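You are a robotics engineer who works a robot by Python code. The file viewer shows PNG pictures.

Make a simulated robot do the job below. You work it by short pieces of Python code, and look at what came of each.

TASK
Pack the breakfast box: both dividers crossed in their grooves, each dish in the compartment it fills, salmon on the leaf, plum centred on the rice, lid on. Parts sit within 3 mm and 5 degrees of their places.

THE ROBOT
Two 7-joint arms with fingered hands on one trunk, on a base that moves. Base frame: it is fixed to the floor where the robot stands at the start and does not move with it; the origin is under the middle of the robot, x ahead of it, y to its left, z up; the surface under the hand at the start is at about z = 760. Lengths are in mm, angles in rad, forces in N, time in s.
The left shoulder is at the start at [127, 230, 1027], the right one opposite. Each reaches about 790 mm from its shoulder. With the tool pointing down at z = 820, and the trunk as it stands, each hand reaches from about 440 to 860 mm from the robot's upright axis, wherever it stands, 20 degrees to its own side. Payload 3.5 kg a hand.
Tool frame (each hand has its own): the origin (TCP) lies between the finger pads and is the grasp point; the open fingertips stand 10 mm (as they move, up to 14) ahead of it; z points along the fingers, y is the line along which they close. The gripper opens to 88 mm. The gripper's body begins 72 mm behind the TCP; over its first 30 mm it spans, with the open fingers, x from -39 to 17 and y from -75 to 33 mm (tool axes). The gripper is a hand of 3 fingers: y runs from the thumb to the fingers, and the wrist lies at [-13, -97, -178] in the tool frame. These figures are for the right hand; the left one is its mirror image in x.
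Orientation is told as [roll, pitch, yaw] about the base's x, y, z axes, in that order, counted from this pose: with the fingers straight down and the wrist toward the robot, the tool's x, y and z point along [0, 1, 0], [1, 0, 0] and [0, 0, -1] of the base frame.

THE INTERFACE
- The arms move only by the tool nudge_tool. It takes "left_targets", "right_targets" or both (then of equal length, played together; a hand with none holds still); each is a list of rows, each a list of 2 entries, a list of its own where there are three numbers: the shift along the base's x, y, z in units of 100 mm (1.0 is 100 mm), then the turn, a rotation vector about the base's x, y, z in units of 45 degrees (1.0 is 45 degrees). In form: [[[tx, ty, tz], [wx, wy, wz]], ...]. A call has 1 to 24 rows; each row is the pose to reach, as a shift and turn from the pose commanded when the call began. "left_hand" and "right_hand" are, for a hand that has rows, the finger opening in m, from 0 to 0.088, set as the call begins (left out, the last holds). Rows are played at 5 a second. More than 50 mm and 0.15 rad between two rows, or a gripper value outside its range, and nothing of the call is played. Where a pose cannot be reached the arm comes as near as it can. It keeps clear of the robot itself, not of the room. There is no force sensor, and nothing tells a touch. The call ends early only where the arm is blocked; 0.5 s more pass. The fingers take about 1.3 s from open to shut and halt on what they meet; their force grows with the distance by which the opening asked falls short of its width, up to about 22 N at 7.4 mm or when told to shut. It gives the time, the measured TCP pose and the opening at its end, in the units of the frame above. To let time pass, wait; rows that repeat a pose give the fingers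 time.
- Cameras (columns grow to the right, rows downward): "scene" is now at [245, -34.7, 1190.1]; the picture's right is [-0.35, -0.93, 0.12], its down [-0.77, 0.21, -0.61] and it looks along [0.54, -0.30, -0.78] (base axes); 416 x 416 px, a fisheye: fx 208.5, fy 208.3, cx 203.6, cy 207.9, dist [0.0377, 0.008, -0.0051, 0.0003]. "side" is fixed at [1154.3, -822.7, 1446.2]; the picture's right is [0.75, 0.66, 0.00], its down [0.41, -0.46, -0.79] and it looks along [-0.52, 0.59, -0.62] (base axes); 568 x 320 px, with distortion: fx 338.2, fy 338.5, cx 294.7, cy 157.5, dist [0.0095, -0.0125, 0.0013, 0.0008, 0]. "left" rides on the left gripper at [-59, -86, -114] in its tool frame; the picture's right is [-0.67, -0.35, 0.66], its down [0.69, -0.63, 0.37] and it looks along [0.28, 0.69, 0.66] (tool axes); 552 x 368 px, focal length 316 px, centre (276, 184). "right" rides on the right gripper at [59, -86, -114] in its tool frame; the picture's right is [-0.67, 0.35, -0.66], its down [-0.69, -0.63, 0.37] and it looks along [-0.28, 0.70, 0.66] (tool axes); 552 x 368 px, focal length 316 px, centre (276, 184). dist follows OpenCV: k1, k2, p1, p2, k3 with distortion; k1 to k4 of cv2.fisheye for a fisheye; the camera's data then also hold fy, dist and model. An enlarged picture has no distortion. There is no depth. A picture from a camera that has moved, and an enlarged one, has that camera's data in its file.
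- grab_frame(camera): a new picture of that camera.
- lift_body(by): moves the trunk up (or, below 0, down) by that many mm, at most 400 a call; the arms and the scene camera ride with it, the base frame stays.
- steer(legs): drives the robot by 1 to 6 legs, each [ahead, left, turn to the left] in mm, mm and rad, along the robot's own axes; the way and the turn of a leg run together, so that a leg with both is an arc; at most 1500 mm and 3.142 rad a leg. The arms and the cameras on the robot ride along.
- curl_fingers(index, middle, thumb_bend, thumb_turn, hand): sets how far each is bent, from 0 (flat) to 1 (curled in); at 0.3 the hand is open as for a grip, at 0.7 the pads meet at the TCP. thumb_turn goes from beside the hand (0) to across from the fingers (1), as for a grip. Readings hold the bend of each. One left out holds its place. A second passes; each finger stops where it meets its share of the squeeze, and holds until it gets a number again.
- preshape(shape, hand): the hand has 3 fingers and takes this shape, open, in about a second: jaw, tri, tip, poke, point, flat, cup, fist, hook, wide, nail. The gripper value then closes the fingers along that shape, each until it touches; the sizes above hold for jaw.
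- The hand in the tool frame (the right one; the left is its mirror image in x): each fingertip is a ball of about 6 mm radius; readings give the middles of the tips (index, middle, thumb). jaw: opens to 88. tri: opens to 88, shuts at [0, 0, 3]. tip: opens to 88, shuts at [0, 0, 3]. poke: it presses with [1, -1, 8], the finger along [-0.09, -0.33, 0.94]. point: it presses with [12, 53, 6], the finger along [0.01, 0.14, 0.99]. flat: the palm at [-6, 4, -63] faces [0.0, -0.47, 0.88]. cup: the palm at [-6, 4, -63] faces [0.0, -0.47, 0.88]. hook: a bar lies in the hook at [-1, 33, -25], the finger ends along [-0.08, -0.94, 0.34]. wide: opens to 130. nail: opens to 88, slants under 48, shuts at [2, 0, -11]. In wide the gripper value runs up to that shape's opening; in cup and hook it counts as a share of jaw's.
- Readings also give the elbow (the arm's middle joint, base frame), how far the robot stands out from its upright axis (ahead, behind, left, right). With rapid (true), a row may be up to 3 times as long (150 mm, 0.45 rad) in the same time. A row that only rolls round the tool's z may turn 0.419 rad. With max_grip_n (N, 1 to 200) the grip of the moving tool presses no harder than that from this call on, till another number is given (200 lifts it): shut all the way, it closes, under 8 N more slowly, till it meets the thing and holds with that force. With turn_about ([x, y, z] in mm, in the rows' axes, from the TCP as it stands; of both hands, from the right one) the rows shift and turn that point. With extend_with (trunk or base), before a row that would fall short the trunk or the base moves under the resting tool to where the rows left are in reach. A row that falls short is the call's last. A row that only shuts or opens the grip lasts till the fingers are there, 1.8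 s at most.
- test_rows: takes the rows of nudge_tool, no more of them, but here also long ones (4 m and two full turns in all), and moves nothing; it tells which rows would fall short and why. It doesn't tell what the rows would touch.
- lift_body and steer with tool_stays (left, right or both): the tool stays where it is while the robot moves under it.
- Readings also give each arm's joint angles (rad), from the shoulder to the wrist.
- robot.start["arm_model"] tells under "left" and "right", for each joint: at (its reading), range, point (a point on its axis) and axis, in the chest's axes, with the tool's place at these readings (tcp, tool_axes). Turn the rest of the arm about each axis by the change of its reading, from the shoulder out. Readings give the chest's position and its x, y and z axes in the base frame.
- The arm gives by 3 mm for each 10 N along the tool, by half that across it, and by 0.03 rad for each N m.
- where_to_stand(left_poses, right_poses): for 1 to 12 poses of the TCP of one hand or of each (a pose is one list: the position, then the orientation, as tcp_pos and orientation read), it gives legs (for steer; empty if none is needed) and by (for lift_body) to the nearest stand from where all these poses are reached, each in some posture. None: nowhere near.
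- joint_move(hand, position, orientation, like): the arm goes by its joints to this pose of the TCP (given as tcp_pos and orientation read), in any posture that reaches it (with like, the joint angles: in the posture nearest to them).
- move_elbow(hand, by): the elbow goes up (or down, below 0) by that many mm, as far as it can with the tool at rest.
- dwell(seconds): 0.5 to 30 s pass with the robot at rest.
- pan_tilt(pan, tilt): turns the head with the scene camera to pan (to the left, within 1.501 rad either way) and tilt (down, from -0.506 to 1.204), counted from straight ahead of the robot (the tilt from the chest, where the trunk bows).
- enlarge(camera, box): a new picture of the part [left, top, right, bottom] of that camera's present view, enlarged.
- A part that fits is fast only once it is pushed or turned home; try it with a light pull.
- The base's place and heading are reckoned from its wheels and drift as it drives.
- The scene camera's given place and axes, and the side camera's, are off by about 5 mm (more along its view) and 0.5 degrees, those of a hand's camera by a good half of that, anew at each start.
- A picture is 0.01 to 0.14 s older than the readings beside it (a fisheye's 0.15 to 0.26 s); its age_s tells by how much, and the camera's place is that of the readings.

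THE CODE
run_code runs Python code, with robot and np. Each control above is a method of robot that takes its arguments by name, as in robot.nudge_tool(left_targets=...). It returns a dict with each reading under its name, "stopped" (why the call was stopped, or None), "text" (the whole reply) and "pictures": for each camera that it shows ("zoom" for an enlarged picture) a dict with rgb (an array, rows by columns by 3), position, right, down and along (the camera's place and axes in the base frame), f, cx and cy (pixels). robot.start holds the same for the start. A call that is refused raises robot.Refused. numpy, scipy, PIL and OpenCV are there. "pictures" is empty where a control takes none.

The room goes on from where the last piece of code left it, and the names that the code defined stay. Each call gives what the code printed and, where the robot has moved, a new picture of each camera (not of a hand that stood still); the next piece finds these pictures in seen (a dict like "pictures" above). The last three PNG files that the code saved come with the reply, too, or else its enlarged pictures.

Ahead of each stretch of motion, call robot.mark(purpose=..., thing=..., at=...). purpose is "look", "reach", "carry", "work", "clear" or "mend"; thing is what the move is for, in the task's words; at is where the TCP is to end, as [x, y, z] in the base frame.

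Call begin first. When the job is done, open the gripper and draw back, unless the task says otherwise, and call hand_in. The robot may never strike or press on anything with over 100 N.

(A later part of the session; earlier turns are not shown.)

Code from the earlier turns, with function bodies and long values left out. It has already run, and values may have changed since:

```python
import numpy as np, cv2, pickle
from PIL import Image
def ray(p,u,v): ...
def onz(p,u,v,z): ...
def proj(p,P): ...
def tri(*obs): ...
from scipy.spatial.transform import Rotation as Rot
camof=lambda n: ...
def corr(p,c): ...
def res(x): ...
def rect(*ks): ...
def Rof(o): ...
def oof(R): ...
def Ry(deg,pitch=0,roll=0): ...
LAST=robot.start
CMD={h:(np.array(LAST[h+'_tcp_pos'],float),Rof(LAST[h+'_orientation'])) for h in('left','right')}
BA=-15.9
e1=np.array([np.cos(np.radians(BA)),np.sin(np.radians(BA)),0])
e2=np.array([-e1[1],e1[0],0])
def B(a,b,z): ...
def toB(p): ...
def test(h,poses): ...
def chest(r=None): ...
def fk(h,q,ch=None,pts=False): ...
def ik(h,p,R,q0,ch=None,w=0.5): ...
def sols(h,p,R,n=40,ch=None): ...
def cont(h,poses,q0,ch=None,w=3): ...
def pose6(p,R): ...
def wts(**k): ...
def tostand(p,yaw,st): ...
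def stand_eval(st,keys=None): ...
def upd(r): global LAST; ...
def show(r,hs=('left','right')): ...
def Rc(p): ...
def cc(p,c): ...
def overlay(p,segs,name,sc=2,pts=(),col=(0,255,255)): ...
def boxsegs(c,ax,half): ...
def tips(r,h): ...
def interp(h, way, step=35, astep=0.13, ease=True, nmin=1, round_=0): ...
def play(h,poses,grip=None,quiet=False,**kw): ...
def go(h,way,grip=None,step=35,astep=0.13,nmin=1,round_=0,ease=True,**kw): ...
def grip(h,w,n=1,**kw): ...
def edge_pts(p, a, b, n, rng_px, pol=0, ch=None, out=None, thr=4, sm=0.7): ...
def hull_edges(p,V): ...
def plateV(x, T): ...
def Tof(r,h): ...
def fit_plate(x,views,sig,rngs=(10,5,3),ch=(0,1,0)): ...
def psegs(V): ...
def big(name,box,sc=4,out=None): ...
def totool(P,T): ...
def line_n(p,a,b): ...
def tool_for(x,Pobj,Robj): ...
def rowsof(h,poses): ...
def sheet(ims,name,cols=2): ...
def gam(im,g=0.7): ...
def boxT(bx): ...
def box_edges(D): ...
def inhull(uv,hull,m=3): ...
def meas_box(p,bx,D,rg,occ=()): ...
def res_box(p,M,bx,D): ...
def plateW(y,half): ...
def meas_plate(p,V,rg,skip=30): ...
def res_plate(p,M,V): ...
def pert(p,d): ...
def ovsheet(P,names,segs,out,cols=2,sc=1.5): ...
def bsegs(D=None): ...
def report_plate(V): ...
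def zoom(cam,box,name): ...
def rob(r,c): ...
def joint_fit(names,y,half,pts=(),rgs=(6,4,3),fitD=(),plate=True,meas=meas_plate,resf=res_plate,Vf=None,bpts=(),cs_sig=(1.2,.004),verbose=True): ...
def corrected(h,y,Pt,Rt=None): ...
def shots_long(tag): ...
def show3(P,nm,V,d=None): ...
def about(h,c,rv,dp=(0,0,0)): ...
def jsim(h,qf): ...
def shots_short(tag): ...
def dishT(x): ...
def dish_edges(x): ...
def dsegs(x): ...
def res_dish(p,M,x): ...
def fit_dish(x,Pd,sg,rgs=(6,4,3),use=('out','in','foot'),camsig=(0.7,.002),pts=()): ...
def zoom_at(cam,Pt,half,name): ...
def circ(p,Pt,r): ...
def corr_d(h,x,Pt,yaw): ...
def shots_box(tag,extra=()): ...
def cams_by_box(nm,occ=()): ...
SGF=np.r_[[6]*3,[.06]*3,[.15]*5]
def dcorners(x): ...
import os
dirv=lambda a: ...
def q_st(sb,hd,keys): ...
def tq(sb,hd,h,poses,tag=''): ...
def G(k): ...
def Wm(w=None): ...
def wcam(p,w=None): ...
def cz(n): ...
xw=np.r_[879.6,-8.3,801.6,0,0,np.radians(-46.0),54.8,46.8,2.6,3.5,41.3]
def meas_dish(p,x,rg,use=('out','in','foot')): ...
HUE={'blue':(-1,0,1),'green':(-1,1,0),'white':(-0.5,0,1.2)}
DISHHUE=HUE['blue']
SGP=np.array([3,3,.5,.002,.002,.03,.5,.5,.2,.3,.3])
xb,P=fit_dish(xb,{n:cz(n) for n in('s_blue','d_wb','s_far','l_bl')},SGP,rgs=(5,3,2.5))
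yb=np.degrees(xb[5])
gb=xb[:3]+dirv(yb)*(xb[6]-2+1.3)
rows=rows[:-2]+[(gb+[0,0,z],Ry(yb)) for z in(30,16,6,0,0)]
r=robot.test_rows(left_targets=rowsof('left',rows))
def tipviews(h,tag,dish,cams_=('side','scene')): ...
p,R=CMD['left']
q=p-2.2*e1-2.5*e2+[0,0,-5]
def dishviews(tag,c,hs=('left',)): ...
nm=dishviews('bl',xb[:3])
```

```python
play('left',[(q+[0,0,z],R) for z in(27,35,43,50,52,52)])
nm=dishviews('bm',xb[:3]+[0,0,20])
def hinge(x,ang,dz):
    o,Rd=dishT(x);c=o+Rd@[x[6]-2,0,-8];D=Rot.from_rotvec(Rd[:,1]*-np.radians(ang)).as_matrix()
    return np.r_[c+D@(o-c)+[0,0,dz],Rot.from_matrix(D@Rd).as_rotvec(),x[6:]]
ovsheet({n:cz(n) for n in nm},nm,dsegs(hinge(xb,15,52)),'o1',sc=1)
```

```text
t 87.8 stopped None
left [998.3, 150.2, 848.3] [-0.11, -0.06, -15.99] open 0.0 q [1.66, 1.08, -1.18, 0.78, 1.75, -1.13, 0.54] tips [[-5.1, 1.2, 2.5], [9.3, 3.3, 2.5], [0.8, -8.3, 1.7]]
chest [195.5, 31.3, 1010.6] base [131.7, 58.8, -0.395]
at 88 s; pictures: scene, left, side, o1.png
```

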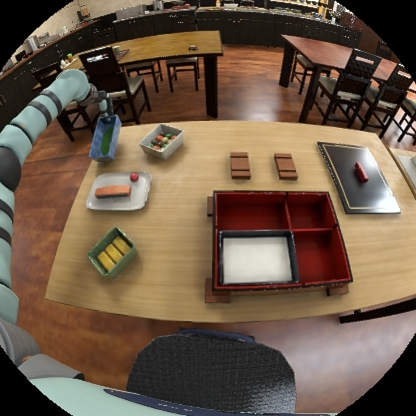

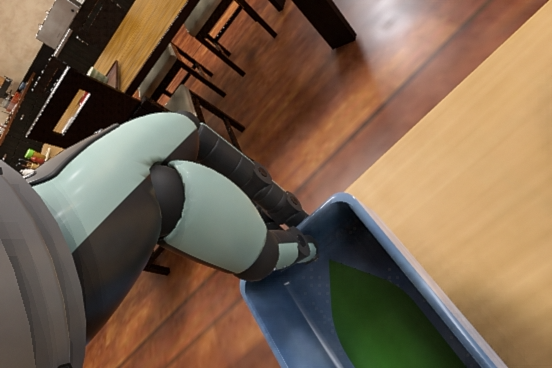

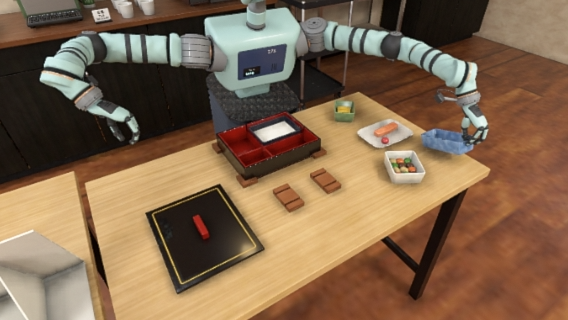

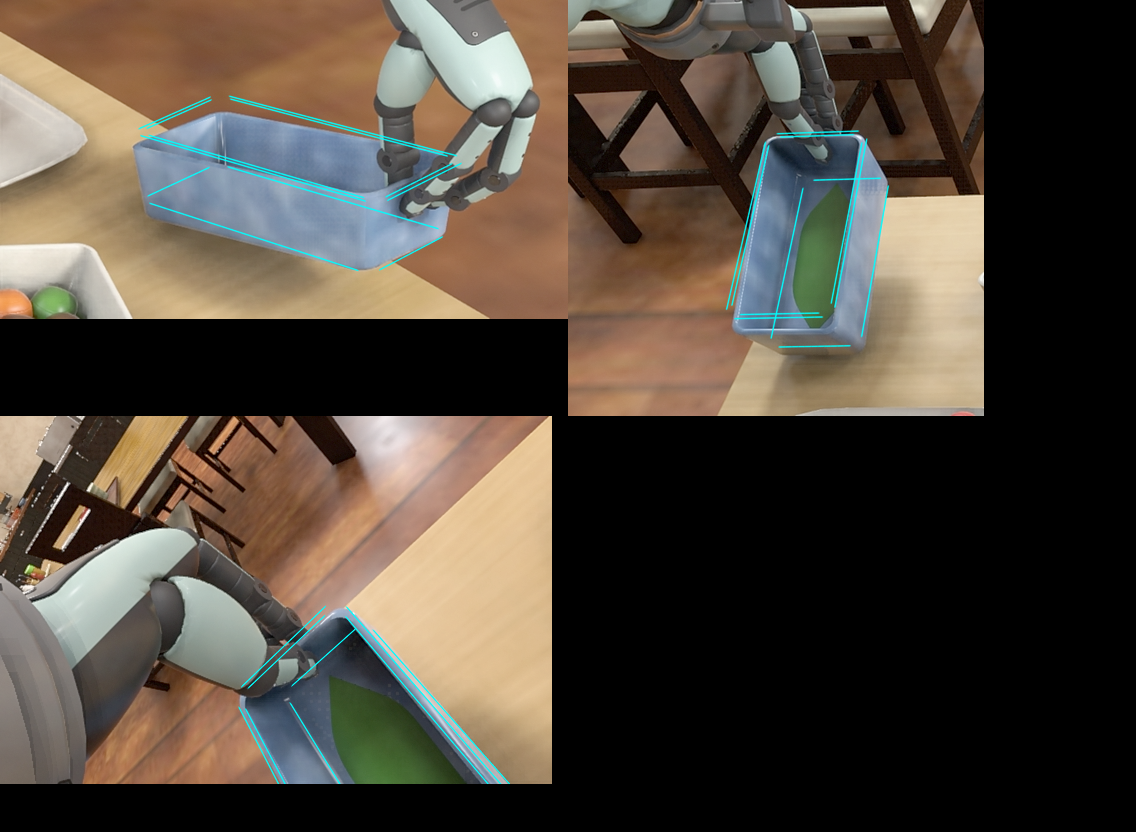

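```python
pts=[('d_bm',134,147,(-1,-1)),('d_bm',219,112,(-1,1)),('d_bm',368,198,(1,-1)),('s_bm',165,330,(-1,1)),('s_bm',269,335,(-1,-1)),('s_bm',198,137,(1,1)),('s_bm',297,136,(1,-1)),('l_bm',344,192,(1,-1)),('l_bm',240,287,(1,1))]
x5,P=fit_dish(hinge(xb,19,51),{n:cz(n) for n in nm},SGF,pts=pts,camsig=(1,.003),rgs=(5,3,2.5))
dcorners(x5);ovsheet(P,nm,dsegs(x5),'o1',sc=1)
o,Rd=dishT(x5);print('tips in dish frame',((tips(LAST,'left')+[3,1,-2]-o)@Rd).round(1))
```

```text
d_bm 234 0.47 | s_bm 246 0.51 | l_bm 71 0.63
centre [926.42 170.87 828.76] box [319.92 476.86 828.76] rpy [ -0.48 -19.86 -17.39] dims [74.83 36.59  3.21  3.92 41.01]
(1, 1) rim [391.34 511.61 853.89] foot [401.45 507.07 814.02]
(-1, 1) rim [250.62 515.27 803.04] foot [268.11 510.54 765.84]
(1, -1) rim [389.22 438.45 854.47] foot [399.57 441.76 814.54]
(-1, -1) rim [248.5  442.11 803.62] foot [266.23 445.23 766.35]
tips in dish frame [[ 79.1  -1.4 -12.6]
 [ 80.7  13.1 -13.1]
 [ 70.3   4.3  -8.5]]
at 88 s; pictures: o1.png
```

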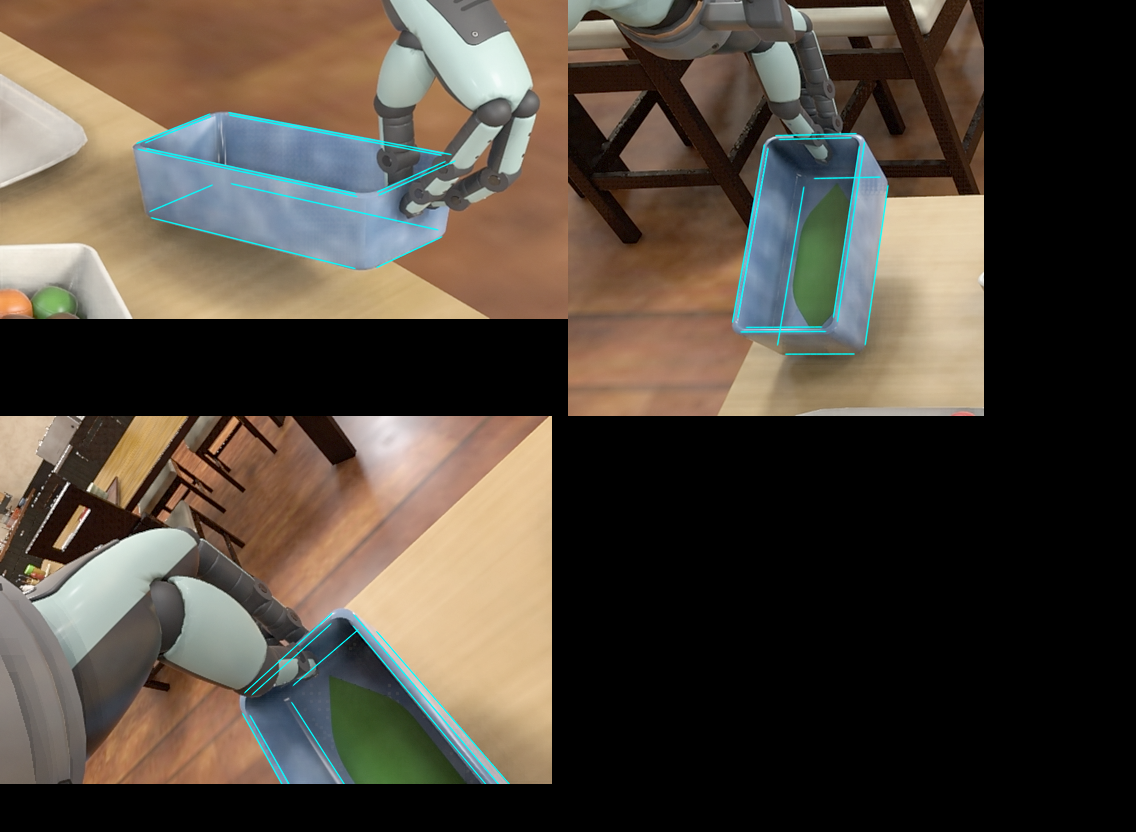

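```python
hov=corr_d('left',x5,B(59.3,51.3,880),BA-90);p,R=CMD['left']
def blend(R0_,R1_,t): return Rot.from_rotvec(Rot.from_matrix(R1_@R0_.T).as_rotvec()*t).as_matrix()@R0_
Rl=corr_d('left',x5,x5[:3],-17.4)[1]   # levelled, not yet turned
def turned(t,lv): return Rot.from_euler('z',-88.5*t,degrees=True).as_matrix()@blend(R,Rl,lv)
way=[(p+[-18,0,52],R),(p*0.75+hov[0]*0.25+[0,0,52],turned(0.2,0.6)),(p*0.5+hov[0]*0.5+[0,0,45],turned(0.5,1)),(hov[0]+[15,25,14],turned(0.97,1)),hov]
rows=interp('left',way,step=32,astep=0.1,round_=30);print(len(rows),hov[0],np.degrees(oof(hov[1])))
r=robot.test_rows(left_targets=rowsof('left',rows[-22:]+[(hov[0]+[0,0,-60],hov[1]),(hov[0]+[0,0,-72],Ry(BA-90))]));print(r['text'])
if 'fall short' not in r['text']:
    play('left',rows+[hov])
    def shots2(tag):
        out=[]
        for cam,box,n in[('scene',[195,160,295,260],'s_%sL'),('scene',[255,170,365,300],'s_%sR'),('side',[210,98,330,180],'d_%s'),('left',[0,0,552,368],'l_%s'),('right',[30,0,280,120],'r_%s'),('scene',[200,215,290,305],'s_%sN')]:
            zoom(cam,box,n%tag);out.append(n%tag)
        return out
    nm=shots2('y')
    x6=np.r_[B(59.3,51.3,880),0,0,np.radians(BA-90),x5[6:]]
    ovsheet({n:cz(n) for n in nm},nm[:4],dsegs(x6),'o1',sc=1)
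```

```text
22 [ 536.73 -240.06  872.84] [   1.03   19.84 -104.19]
every row is in reach
left fingertips at the last pose, as now bent (base frame): [[532.0, -237.0, 800.0], [546.0, -243.0, 801.0], [540.0, -229.0, 801.0]]
t 93.4 stopped None
left [535.0, -236.9, 876.1] [0.63, 19.65, -104.11] open 0.0 q [1.97, 0.39, -1.19, 1.43, 2.11, -1.65, 0.53] tips [[-4.9, 2.2, 2.7], [8.1, 4.1, 2.7], [0.0, -9.0, 1.8]]
chest [195.2, 30.9, 1010.2] base [131.7, 58.8, -0.395]
at 93 s; pictures: scene, left, side, o1.png
```

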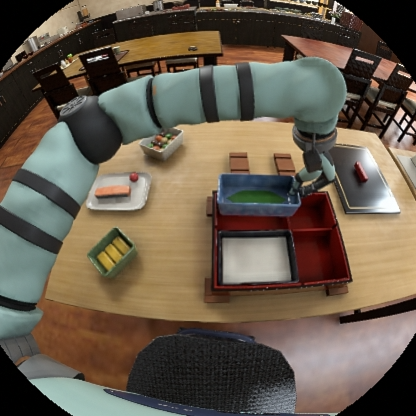

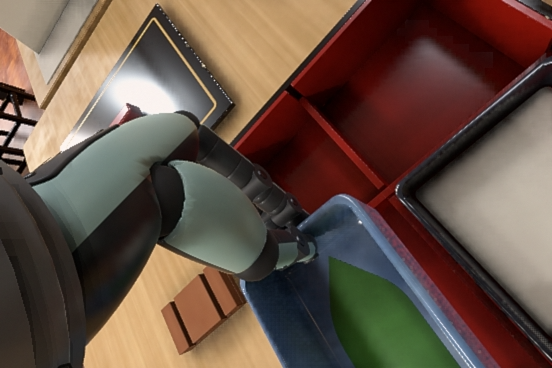

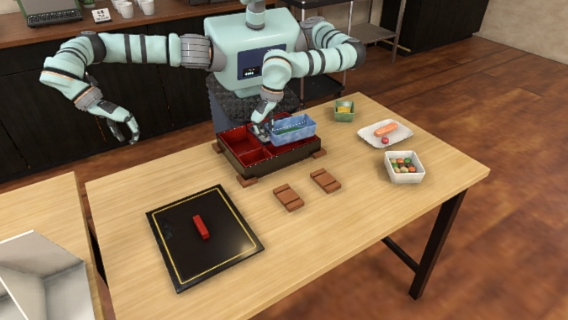

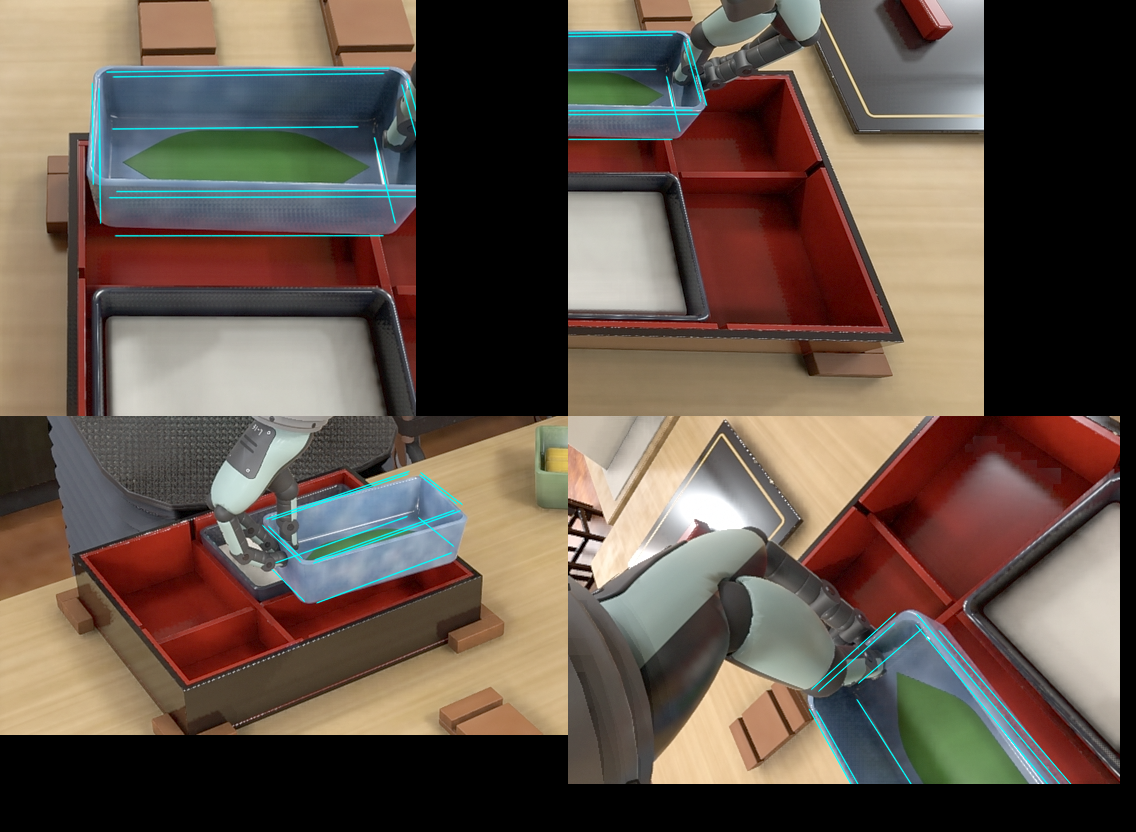

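```python
def dishV(x):
    o,R=dishT(x);return np.array([o+R@[s*(x[6]-t),u*(x[7]-t),z] for s in(-1,1) for u in(-1,1) for t,z in((-3,0),(x[9]-3,-x[10]))])
def cams_by_box(nm,x=None,verbose=False):
    y_,V_,P_,d_=joint_fit(nm,np.zeros(6),None,plate=x is not None,Vf=lambda y:(dishV(x) if x is not None else None),meas=lambda *a:[],rgs=(5,3),verbose=verbose);return P_
Pb=cams_by_box(nm,x6,True)
pts=[('s_yL',91,68,(-1,1)),('s_yL',87,185,(-1,-1)),('s_yL',405,68,(1,1)),('s_yR',139,112,(1,-1)),('d_y',302,146,(1,1)),('d_y',467,100,(-1,1)),('d_y',424,59,(-1,-1)),('l_y',345,195,(1,-1))]
x6,P=fit_dish(x6,{n:Pb[n] for n in nm[:4]},SGF,pts=pts,camsig=(.4,.001),rgs=(5,3,2.5))
dcorners(x6);ovsheet(P,nm[:4],dsegs(x6),'o1',sc=1)
```

```text
s_yL 83 0.24 0  | s_yR 246 0.12 0  | d_y 323 0.23 0  | l_y 93 0.38 0  | r_y 133 0.19 0  | s_yN 145 0.14 0  | 
{'d': [-0.73, -0.69, 0.43, -0.03, 0.01, 0.01], 'l': [-1.71, -0.09, 0.92, -0.02, -0.3, -0.13], 'r': [-0.45, 1.03, 0.42, -0.23, -0.06, -0.12], 's': [1.09, 0.13, 0.62, 0.04, 0.1, 0.01]} {}
s_yL 212 0.35 | s_yR 150 0.28 | d_y 295 0.31 | l_y 96 0.61
centre [ 562.16 -168.59  880.91] box [ 62.59  50.6  880.91] rpy [  -2.59   -2.2  -109.17] dims [74.86 36.73  3.3   3.99 40.94]
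(1, 1) rim [ 94.95 -26.24 882.13] foot [ 89.27 -23.49 841.29]
(-1, 1) rim [103.49 123.12 876.38] foot [ 97.35 117.91 835.84]
(1, -1) rim [ 21.69 -21.93 885.44] foot [ 23.96 -19.65 844.24]
(-1, -1) rim [ 30.23 127.44 879.69] foot [ 32.04 121.76 838.79]
at 93 s; pictures: o1.png
```

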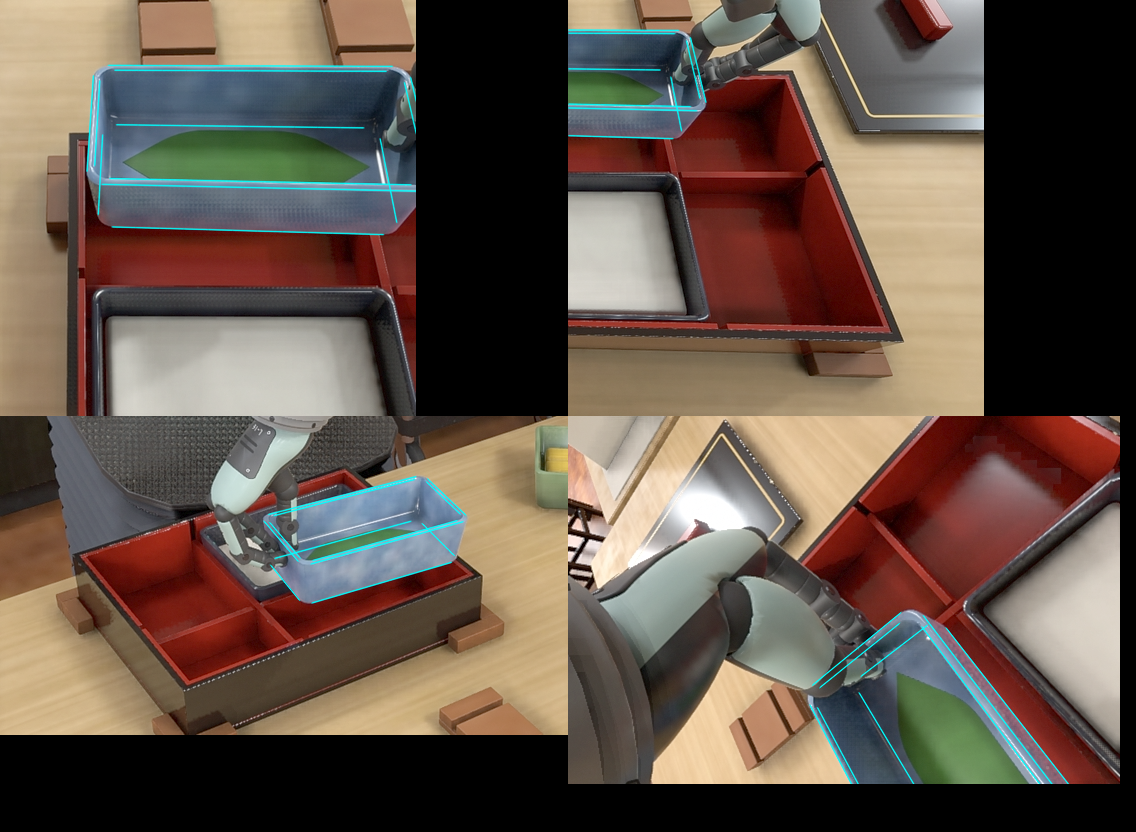

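```python
def corr_e(h,x,Pt,rpy):
    o,Rn=dishT(x);Dl=Rot.from_euler('xyz',rpy,degrees=True).as_matrix()@Rn.T;p,R=CMD[h]
    return Pt+Dl@(p-o),Dl@R
t1=corr_e('left',x6,B(59.3,52,868),[0,-3,BA-90]);t2=corr_e('left',x6,B(59.3,52,843),[0,-3,BA-90])
play('left',interp('left',[t1],nmin=3,ease=False)+[(t1[0]+(t2[0]-t1[0])*t,t2[1]) for t in(0.3,0.6,0.85,1,1)])
nm=shots2('z');x6=np.r_[B(59.3,52,843),Rot.from_euler('xyz',[0,-3,BA-90],degrees=True).as_rotvec(),x6[6:]]
Pb=cams_by_box(nm,x6)
x6,P=fit_dish(x6,{n:Pb[n] for n in nm[:4]},SGF,camsig=(.4,.001),rgs=(8,5,3,2.5),use=('out','in'))
dcorners(x6);ovsheet(P,nm[:4],dsegs(x6),'o1',sc=1)
```

```text
t 95.1 stopped None
left [538.7, -238.1, 839.1] [3.44, 19.08, -99.92] open 0.0 q [1.92, 0.39, -1.24, 1.48, 1.96, -1.57, 0.58] tips [[-4.9, 2.2, 2.7], [9.9, 3.6, 2.8], [-1.9, -8.6, 2.0]]
chest [194.7, 31.1, 1010.3] base [131.7, 58.8, -0.395]
s_zL 214 0.28 | s_zR 123 0.32 | d_z 232 0.41 | l_z 28 0.47
centre [ 557.84 -166.89  843.93] box [ 57.97  51.05 843.93] rpy [   2.81   -2.05 -101.81] dims [74.93 36.77  3.29  3.99 40.94]
(1, 1) rim [ 99.94 -20.96 848.42] foot [ 97.79 -18.59 807.21]
(-1, 1) rim [ 89.25 128.43 843.05] foot [ 87.67 122.85 802.13]
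(1, -1) rim [ 26.69 -26.33 844.81] foot [ 32.49 -23.38 804.  ]
(-1, -1) rim [ 16.   123.06 839.45] foot [ 22.37 118.06 798.92]
at 95 s; pictures: scene, left, side, o1.png
```

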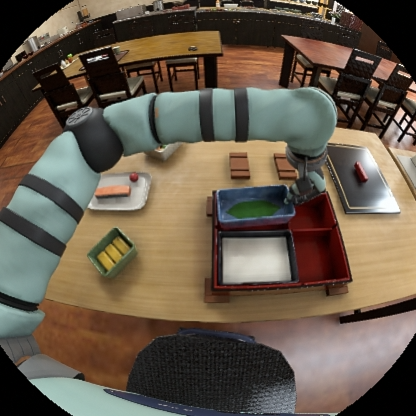

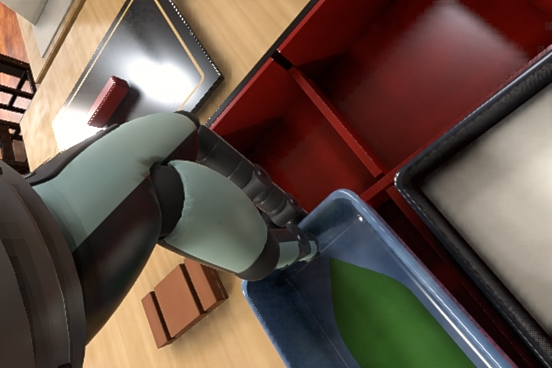

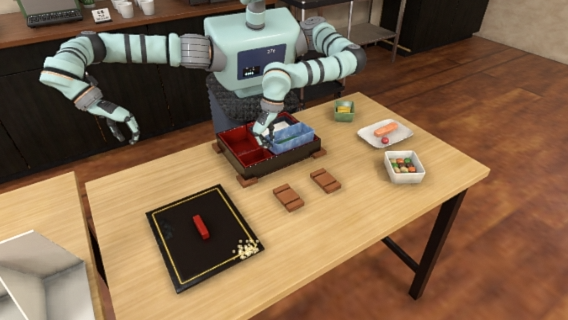

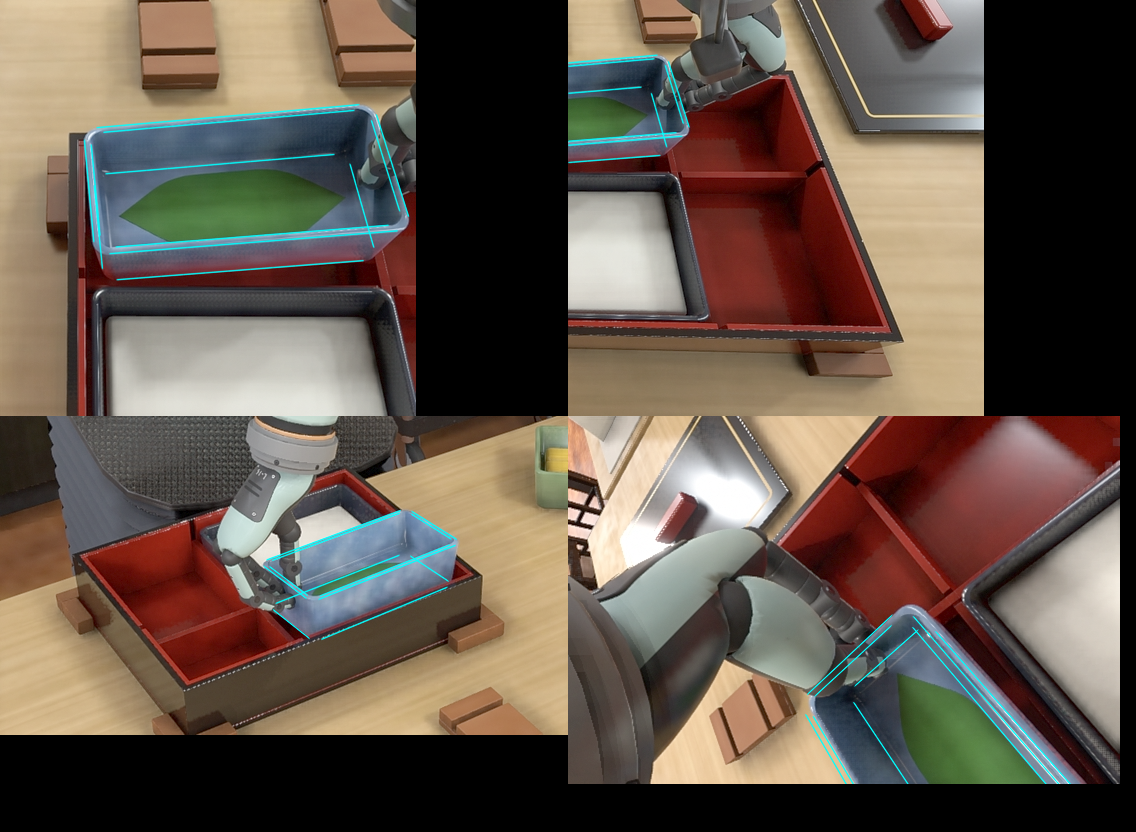

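```python
t1=corr_e('left',x6,B(59.3,52,843),[0.3,-3,BA-90+0.4])
play('left',interp('left',[t1],nmin=4,ease=False)+[t1]*3)
nm=shots2('z');x6=np.r_[B(59.3,52,843),Rot.from_euler('xyz',[0,-3,BA-90],degrees=True).as_rotvec(),x6[6:]]
Pb=cams_by_box(nm,x6)
x6,P=fit_dish(x6,{n:Pb[n] for n in nm[:4]},SGF,camsig=(.4,.001),rgs=(8,5,3,2.5),use=('out','in'))
dcorners(x6);ovsheet(P,nm[:4],dsegs(x6),'o1',sc=1)
```

```text
t 96.6 stopped None
left [536.6, -234.6, 838.6] [1.09, 17.88, -104.39] open 0.0 q [1.89, 0.4, -1.21, 1.48, 2.0, -1.56, 0.5] tips [[-4.9, 2.2, 2.7], [9.9, 3.6, 2.8], [-1.9, -8.6, 2.0]]
chest [195.2, 30.9, 1010.2] base [131.7, 58.8, -0.395]
s_zL 211 0.28 | s_zR 115 0.31 | d_z 210 0.38 | l_z 36 1.04
centre [ 558.12 -165.13  840.09] box [ 57.76  52.82 840.09] rpy [   0.01   -3.89 -104.58] dims [74.98 36.91  3.3   3.99 40.94]
(1, 1) rim [ 96.39 -21.11 845.18] foot [ 92.38 -20.01 804.06]
(-1, 1) rim [ 92.94 128.45 835.  ] foot [ 89.11 121.6  794.43]
(1, -1) rim [ 22.59 -22.82 845.17] foot [ 26.55 -21.53 804.05]
(-1, -1) rim [ 19.13 126.75 835.  ] foot [ 23.28 120.08 794.42]
at 97 s; pictures: scene, left, side, o1.png
```

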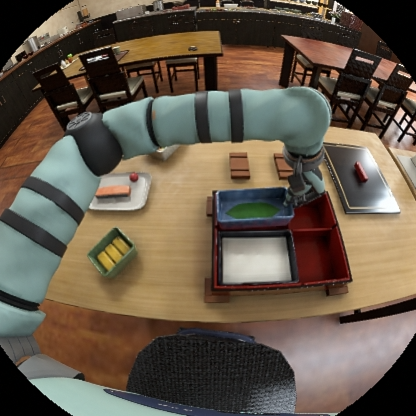

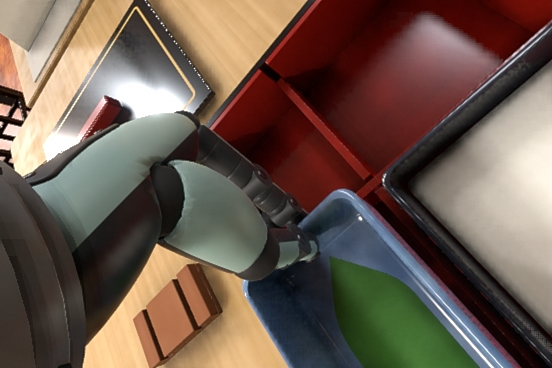

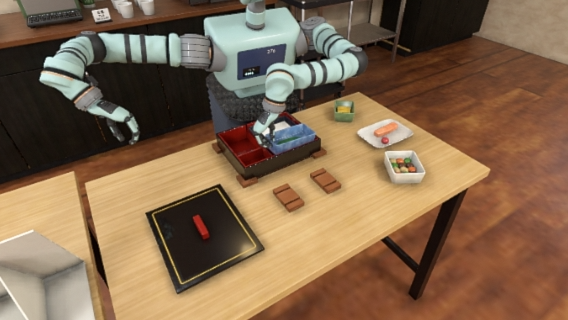

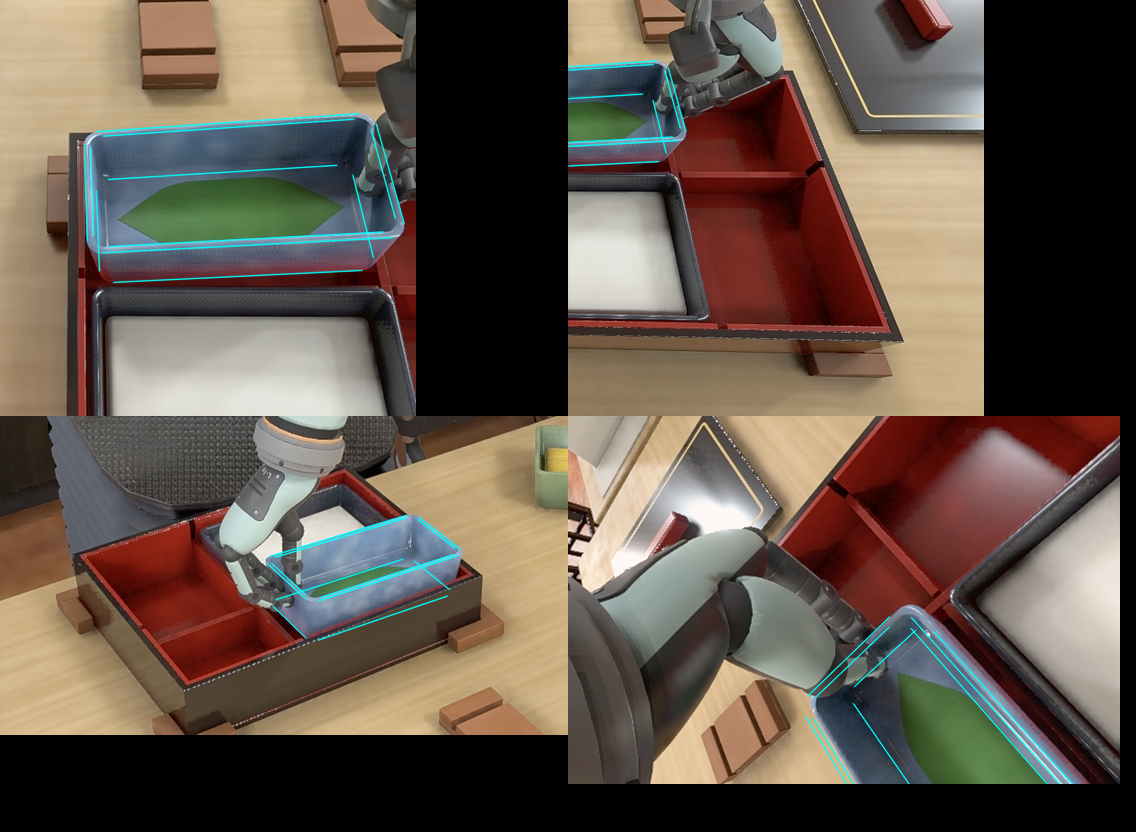

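```python
t1=corr_e('left',x6,B(59.0,51.8,834),[0,-3.9,BA-90]);t2=(t1[0]+[0,0,-17.5],t1[1])
def pinch_pt(pose): return pose[0]+pose[1]@[0,-2.5,2.3]
def rot_about(pose,c,rv,dp=(0,0,0)):
    D=Rot.from_rotvec(rv).as_matrix();return c+D@(pose[0]-c)+np.array(dp),D@pose[1]
ax=t2[1][:,0];sgn=1 if (Rot.from_rotvec(ax*0.1).as_matrix()@t2[1])[2,2]<t2[1][2,2] else -1
ax=e1*np.sign(ax@e1)*sgn
rows=[t1,t1]+[(t1[0]+(t2[0]-t1[0])*t,t1[1]) for t in(0.3,0.6,0.85,1)]+[rot_about(t2,pinch_pt(t2),ax*np.radians(a),(0,0,z)) for a,z in((3,-1),(7,-2),(11,-3),(15,-4),(18,-5),(18,-5))]
print(np.degrees(oof(rows[-1][1])))
play('left',rows[1:])
nm=shots2('z');x6=np.r_[B(59.3,51.5,812),Rot.from_euler('xyz',[0,-3,BA-90],degrees=True).as_rotvec(),x6[6:]]
Pb=cams_by_box(nm,x6)
x6,P=fit_dish(x6,{n:Pb[n] for n in nm[:4]},SGF,camsig=(.4,.001),rgs=(8,5,3,2.5),use=('out','in'))
dcorners(x6);ovsheet(P,nm[:4],dsegs(x6)[:8],'o2',sc=1);tipviews('left','bq',dsegs(x6)[:8])
```

```text
[   1.01   -0.1  -105.9 ]
t 99.9 stopped None
left [535.0, -236.2, 810.7] [1.15, 0.11, -105.6] open 0.0 q [1.63, 0.51, -1.1, 1.69, 1.7, -1.26, 0.38] tips [[-4.4, 2.3, 3.6], [10.4, 3.5, 3.0], [0.8, -7.0, 2.8]]
chest [195.2, 31.2, 1010.2] base [131.7, 58.8, -0.395]
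s_zL 194 0.40 | s_zR 106 0.35 | d_z 205 0.61 | l_z 88 0.72
centre [ 558.68 -168.49  812.96] box [ 59.21  49.74 812.96] rpy [   0.64   -2.86 -106.02] dims [74.97 36.96  3.46  3.99 40.94]
(1, 1) rim [ 96.01 -25.2  817.11] foot [ 92.49 -23.25 775.98]
(-1, 1) rim [ 96.32 124.56 809.64] foot [ 92.78 118.54 768.9 ]
(1, -1) rim [ 22.11 -25.09 816.29] foot [ 26.55 -23.15 775.25]
(-1, -1) rim [ 22.42 124.67 808.81] foot [ 26.85 118.64 768.17]
tips [[530.2, -237.2, 807.0], [544.1, -242.4, 807.9], [537.7, -229.7, 807.9]]
at 100 s; pictures: scene, left, side, o2.png, o1.png
```

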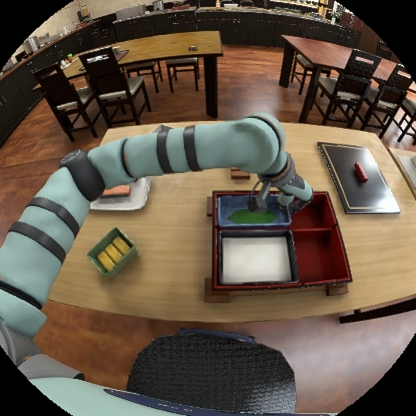

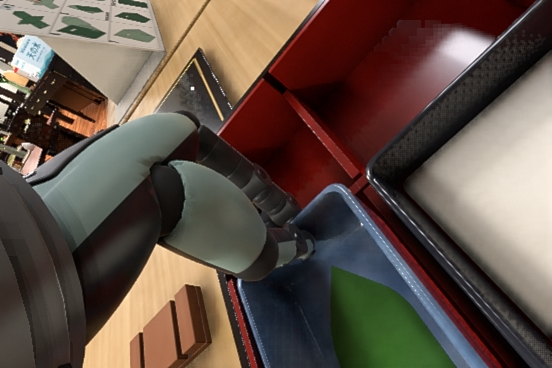

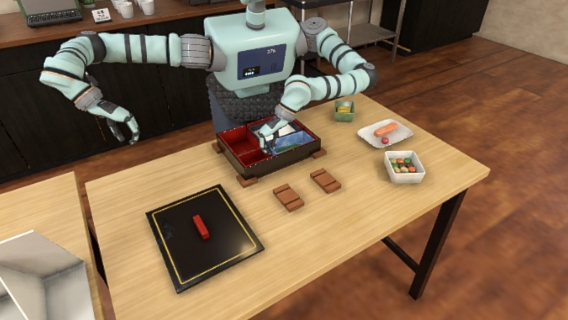

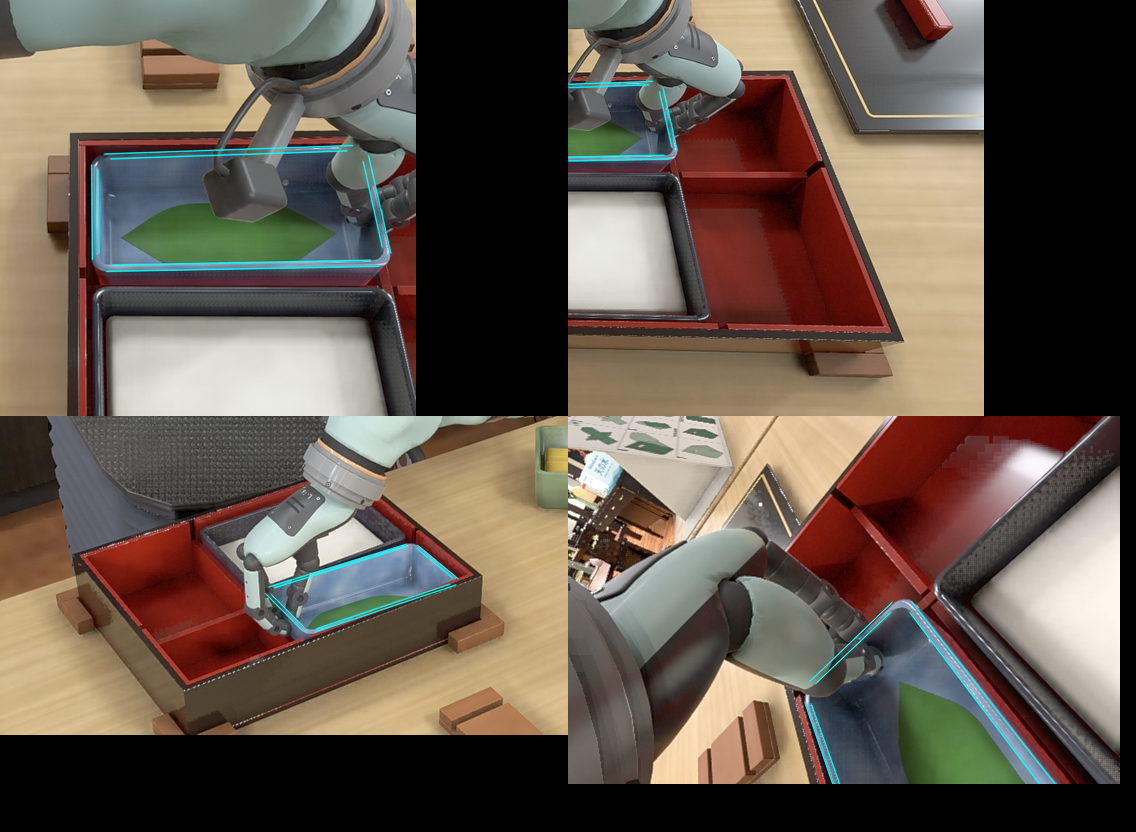

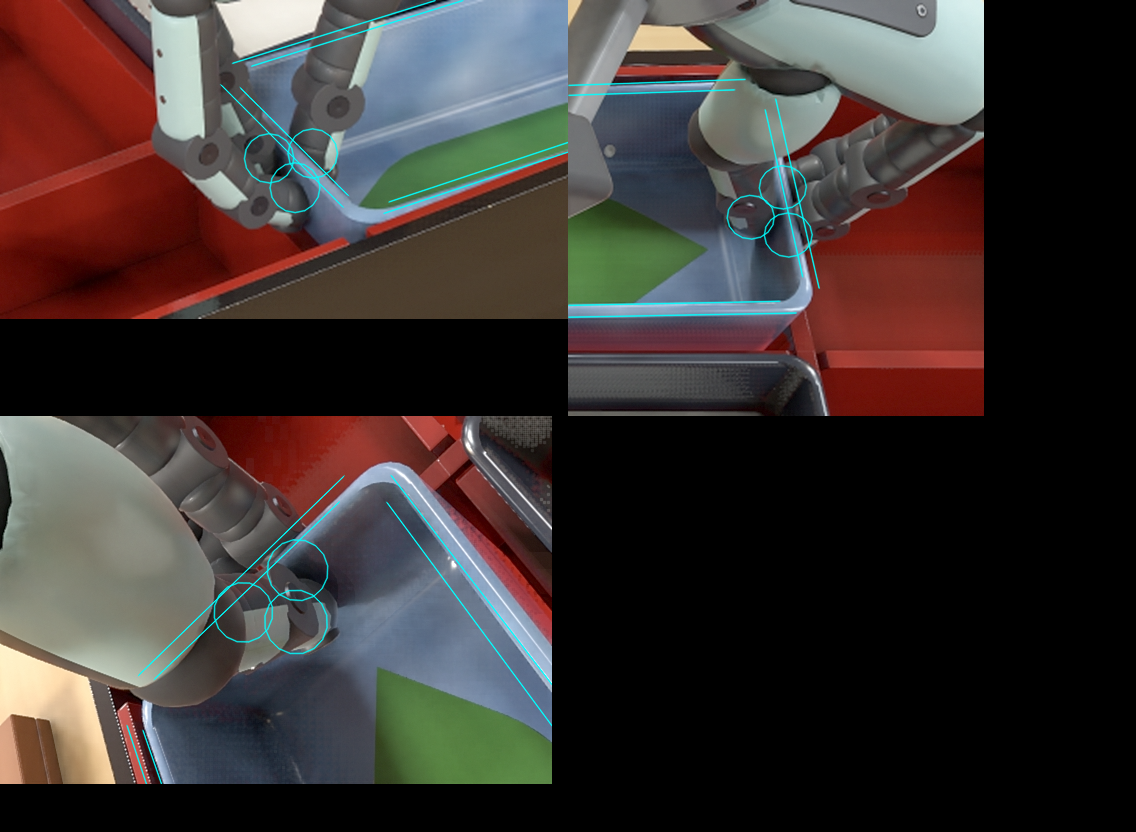

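```python
p,R=CMD['left'];q=p+2.0*e2+[0,0,-1.0]
play('left',[(q,R)]*2)
robot.mark(purpose='clear',thing='dish with the leaf',at=(q+[0,0,60]).tolist())
play('left',[(q,R)]*3,0.02)
play('left',interp('left',[(q+[0,0,40],R),(q+[25,22,62],Ry(-95))],step=24,round_=16),0.03)
nm=shots2('z');x6=np.r_[B(59.3,51.3,808),0,0,np.radians(BA-90),74.6,36.7,2.8,3.8,41]
Pb=cams_by_box(nm,x6)
xB,P=fit_dish(x6,{n:Pb[n] for n in nm[:4]},np.r_[3,3,2,.02,.02,.03,1,1,.3,.1,.1],camsig=(.4,.001),rgs=(6,4,2.5),use=('out','in'))
dcorners(xB);ovsheet(P,nm[:4],dsegs(xB)[:8],'o2',sc=1)
DISHHUE=HUE['white'];zoom_at('scene',xw[:3],30,'s_w2')
xw,P=fit_dish(xw,{n:cz(n) for n in('s_white','d_wb','s_far','l_white')},SGP,rgs=(5,3,2.5))
yw=np.degrees(xw[5])
def tilt_pose(c,yaw,tilt):  # pinch point c, tool tilted with the wrist toward the fingers' side
    R=Rot.from_rotvec(dirv(yaw+90)*np.radians(tilt)).as_matrix()@Ry(yaw);return c-R@[0.5,-2.5,2.5],R
cw=xw[:3]+dirv(yw)*(xw[6]-2.1)+[0,0,-7.5]
for tl in(20,14,8):
    a=tilt_pose(cw+[-3,-1,2.3],yw,tl);print(tl,a[1][:,2]);test('left',[(a[0]+[-30,0,70],a[1]),(a[0]+[0,0,30],a[1]),a,(a[0]+[-10,0,70],a[1])])
```

```text
t 100.4 stopped None
left [535.2, -233.5, 808.9] [0.97, 0.0, -105.54] open 0.0 q [1.63, 0.52, -1.1, 1.7, 1.69, -1.26, 0.38] tips [[-4.4, 2.3, 3.6], [11.1, 3.8, 2.7], [0.8, -7.0, 2.8]]
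chest [195.2, 31.2, 1010.2] base [131.7, 58.8, -0.395]
t 102.2 stopped None
left [535.8, -233.8, 808.8] [1.03, 0.11, -105.71] open 20.9 q [1.62, 0.52, -1.1, 1.7, 1.69, -1.26, 0.37] tips [[-5.3, 15.7, 2.7], [10.2, 15.9, 3.2], [0.3, -17.3, 1.9]]
chest [195.1, 31.3, 1010.2] base [131.7, 58.8, -0.395]
t 103.6 stopped None
left [561.2, -213.4, 871.3] [-0.17, 0.29, -94.82] open 29.9 q [1.74, 0.64, -1.07, 1.77, 1.77, -1.33, 0.61] tips [[-5.0, 21.4, 3.8], [10.0, 21.2, 3.3], [-0.1, -22.1, 2.1]]
chest [195.1, 31.3, 1010.2] base [131.7, 58.8, -0.395]
s_zL 219 0.25 | s_zR 127 0.26 | d_z 243 0.41 | l_z 142 0.44
centre [ 559.38 -167.3   808.5 ] box [ 59.57  51.07 808.5 ] rpy [  -0.87    0.11 -106.33] dims [75.06 37.39  3.45  3.8  41.  ]
(1, 1) rim [ 96.39 -24.26 807.79] foot [ 92.   -20.35 766.86]
(-1, 1) rim [ 97.53 125.84 808.07] foot [ 93.08 122.16 767.13]
(1, -1) rim [ 21.62 -23.7  808.92] foot [ 24.83 -19.85 767.87]
(-1, -1) rim [ 22.75 126.41 809.2 ] foot [ 25.9  122.66 768.14]
s_white 250 0.31 | d_wb 274 0.39 | s_far 252 0.18 | l_white 267 0.84
centre [878.14  -7.96 801.52] box [322.48 291.64 801.52] rpy [  0.03  -0.05 -46.04] dims [55.06 46.96  3.13  4.01 40.87]
20 [-0.24  0.25 -0.94]
left hand would fall short: row 2, 3, 4 (row 2: the arm is stretched; short by 41.0 mm and 0.0 rad; the last pose is in reach with the trunk moved by -50.0 mm; with extend_with the robot looks for a place from which the rows are in reach)
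left fingertips at the last pose, as now bent (base frame): [[913.0, -64.0, 859.0], [924.0, -54.0, 859.0], [889.0, -32.0, 875.0]]
14 [-0.17  0.17 -0.97]
left hand would fall short: row 2 (row 2: the arm is stretched; short by 4.0 mm and 0.0 rad; another posture of the arm reaches the last pose; with extend_with the robot looks for a place from which the rows are in reach)
left fingertips at the last pose, as now bent (base frame): [[914.0, -65.0, 862.0], [925.0, -54.0, 862.0], [889.0, -31.0, 873.0]]
8 [-0.1   0.1  -0.99]
every row is in reach
left fingertips at the last pose, as now bent (base frame): [[914.0, -65.0, 864.0], [925.0, -55.0, 864.0], [888.0, -31.0, 871.0]]
at 104 s; pictures: scene, left, side, o2.png
```

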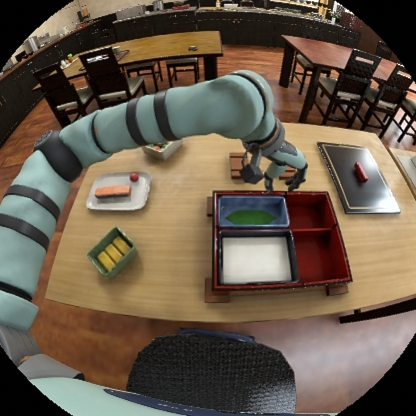

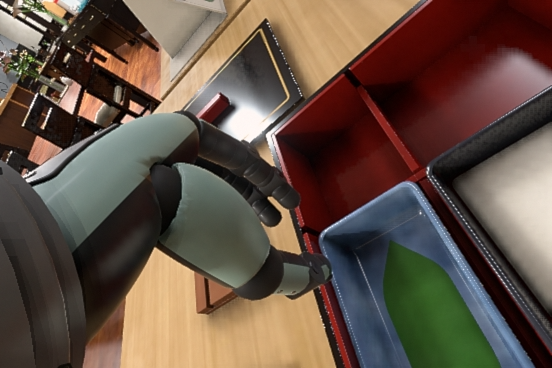

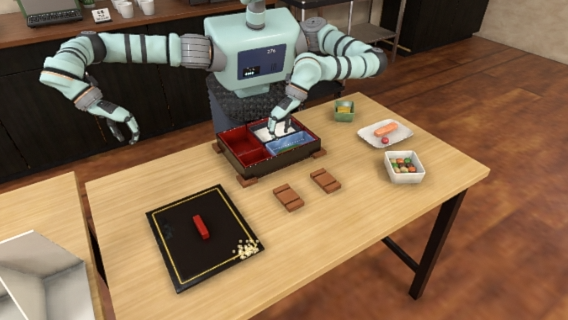

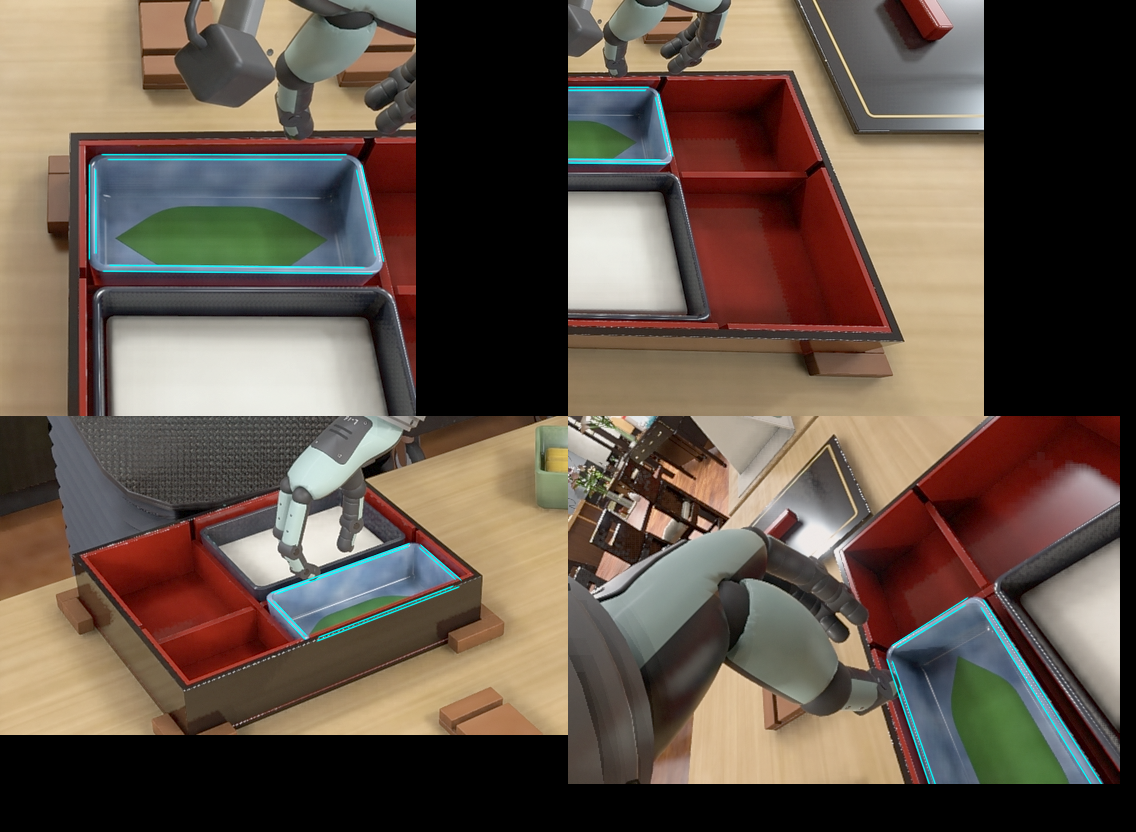

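```python
a=tilt_pose(cw+[-3,-1,2.3],yw,8);A=a[0]+[0,0,1.5]
p,R=CMD['left']
way=[(p*0.5+A*0.5+[0,0,45],blend(R,a[1],0.55)),(A+[-14,4,46],a[1]),(A+[0,0,22],a[1])]
rows=interp('left',way,step=42,round_=30)[:-1]+[(A+[0,0,z],a[1]) for z in(20,9,2,0,0)]
r=robot.test_rows(left_targets=rowsof('left',rows));print(r['text'],len(rows),A)
if 'fall short' not in r['text']:
    robot.mark(purpose='reach',thing='dish with the beans',at=a[0].tolist())
    play('left',rows);tipviews('left','wp',dsegs(xw)[:8])
    o,Rd=dishT(xw);print(((tips(LAST,'left')-o)@Rd).round(1))
```

```text
every row is in reach
left fingertips at the last pose, as now bent (base frame): [[924.0, -65.0, 796.0], [935.0, -55.0, 796.0], [898.0, -31.0, 803.0]] 15 [913.5  -49.46 799.95]
t 107.3 stopped None
left [915.4, -47.7, 801.8] [0.0, 7.79, -45.72] open 30.1 q [1.68, 0.7, -1.03, 0.71, 1.77, -1.3, 0.29] tips [[-5.0, 21.4, 3.8], [10.0, 21.2, 3.3], [-0.1, -22.1, 2.1]]
chest [194.8, 30.3, 1011.1] base [131.7, 58.8, -0.395]
tips [[926.3, -66.0, 795.1], [936.9, -55.4, 795.7], [899.8, -31.9, 802.7]]
[[75.2 -5.6 -6.5]
 [75.   9.4 -5.9]
 [32.3 -1.   1.2]]
at 107 s; pictures: scene, left, side, o1.png
```

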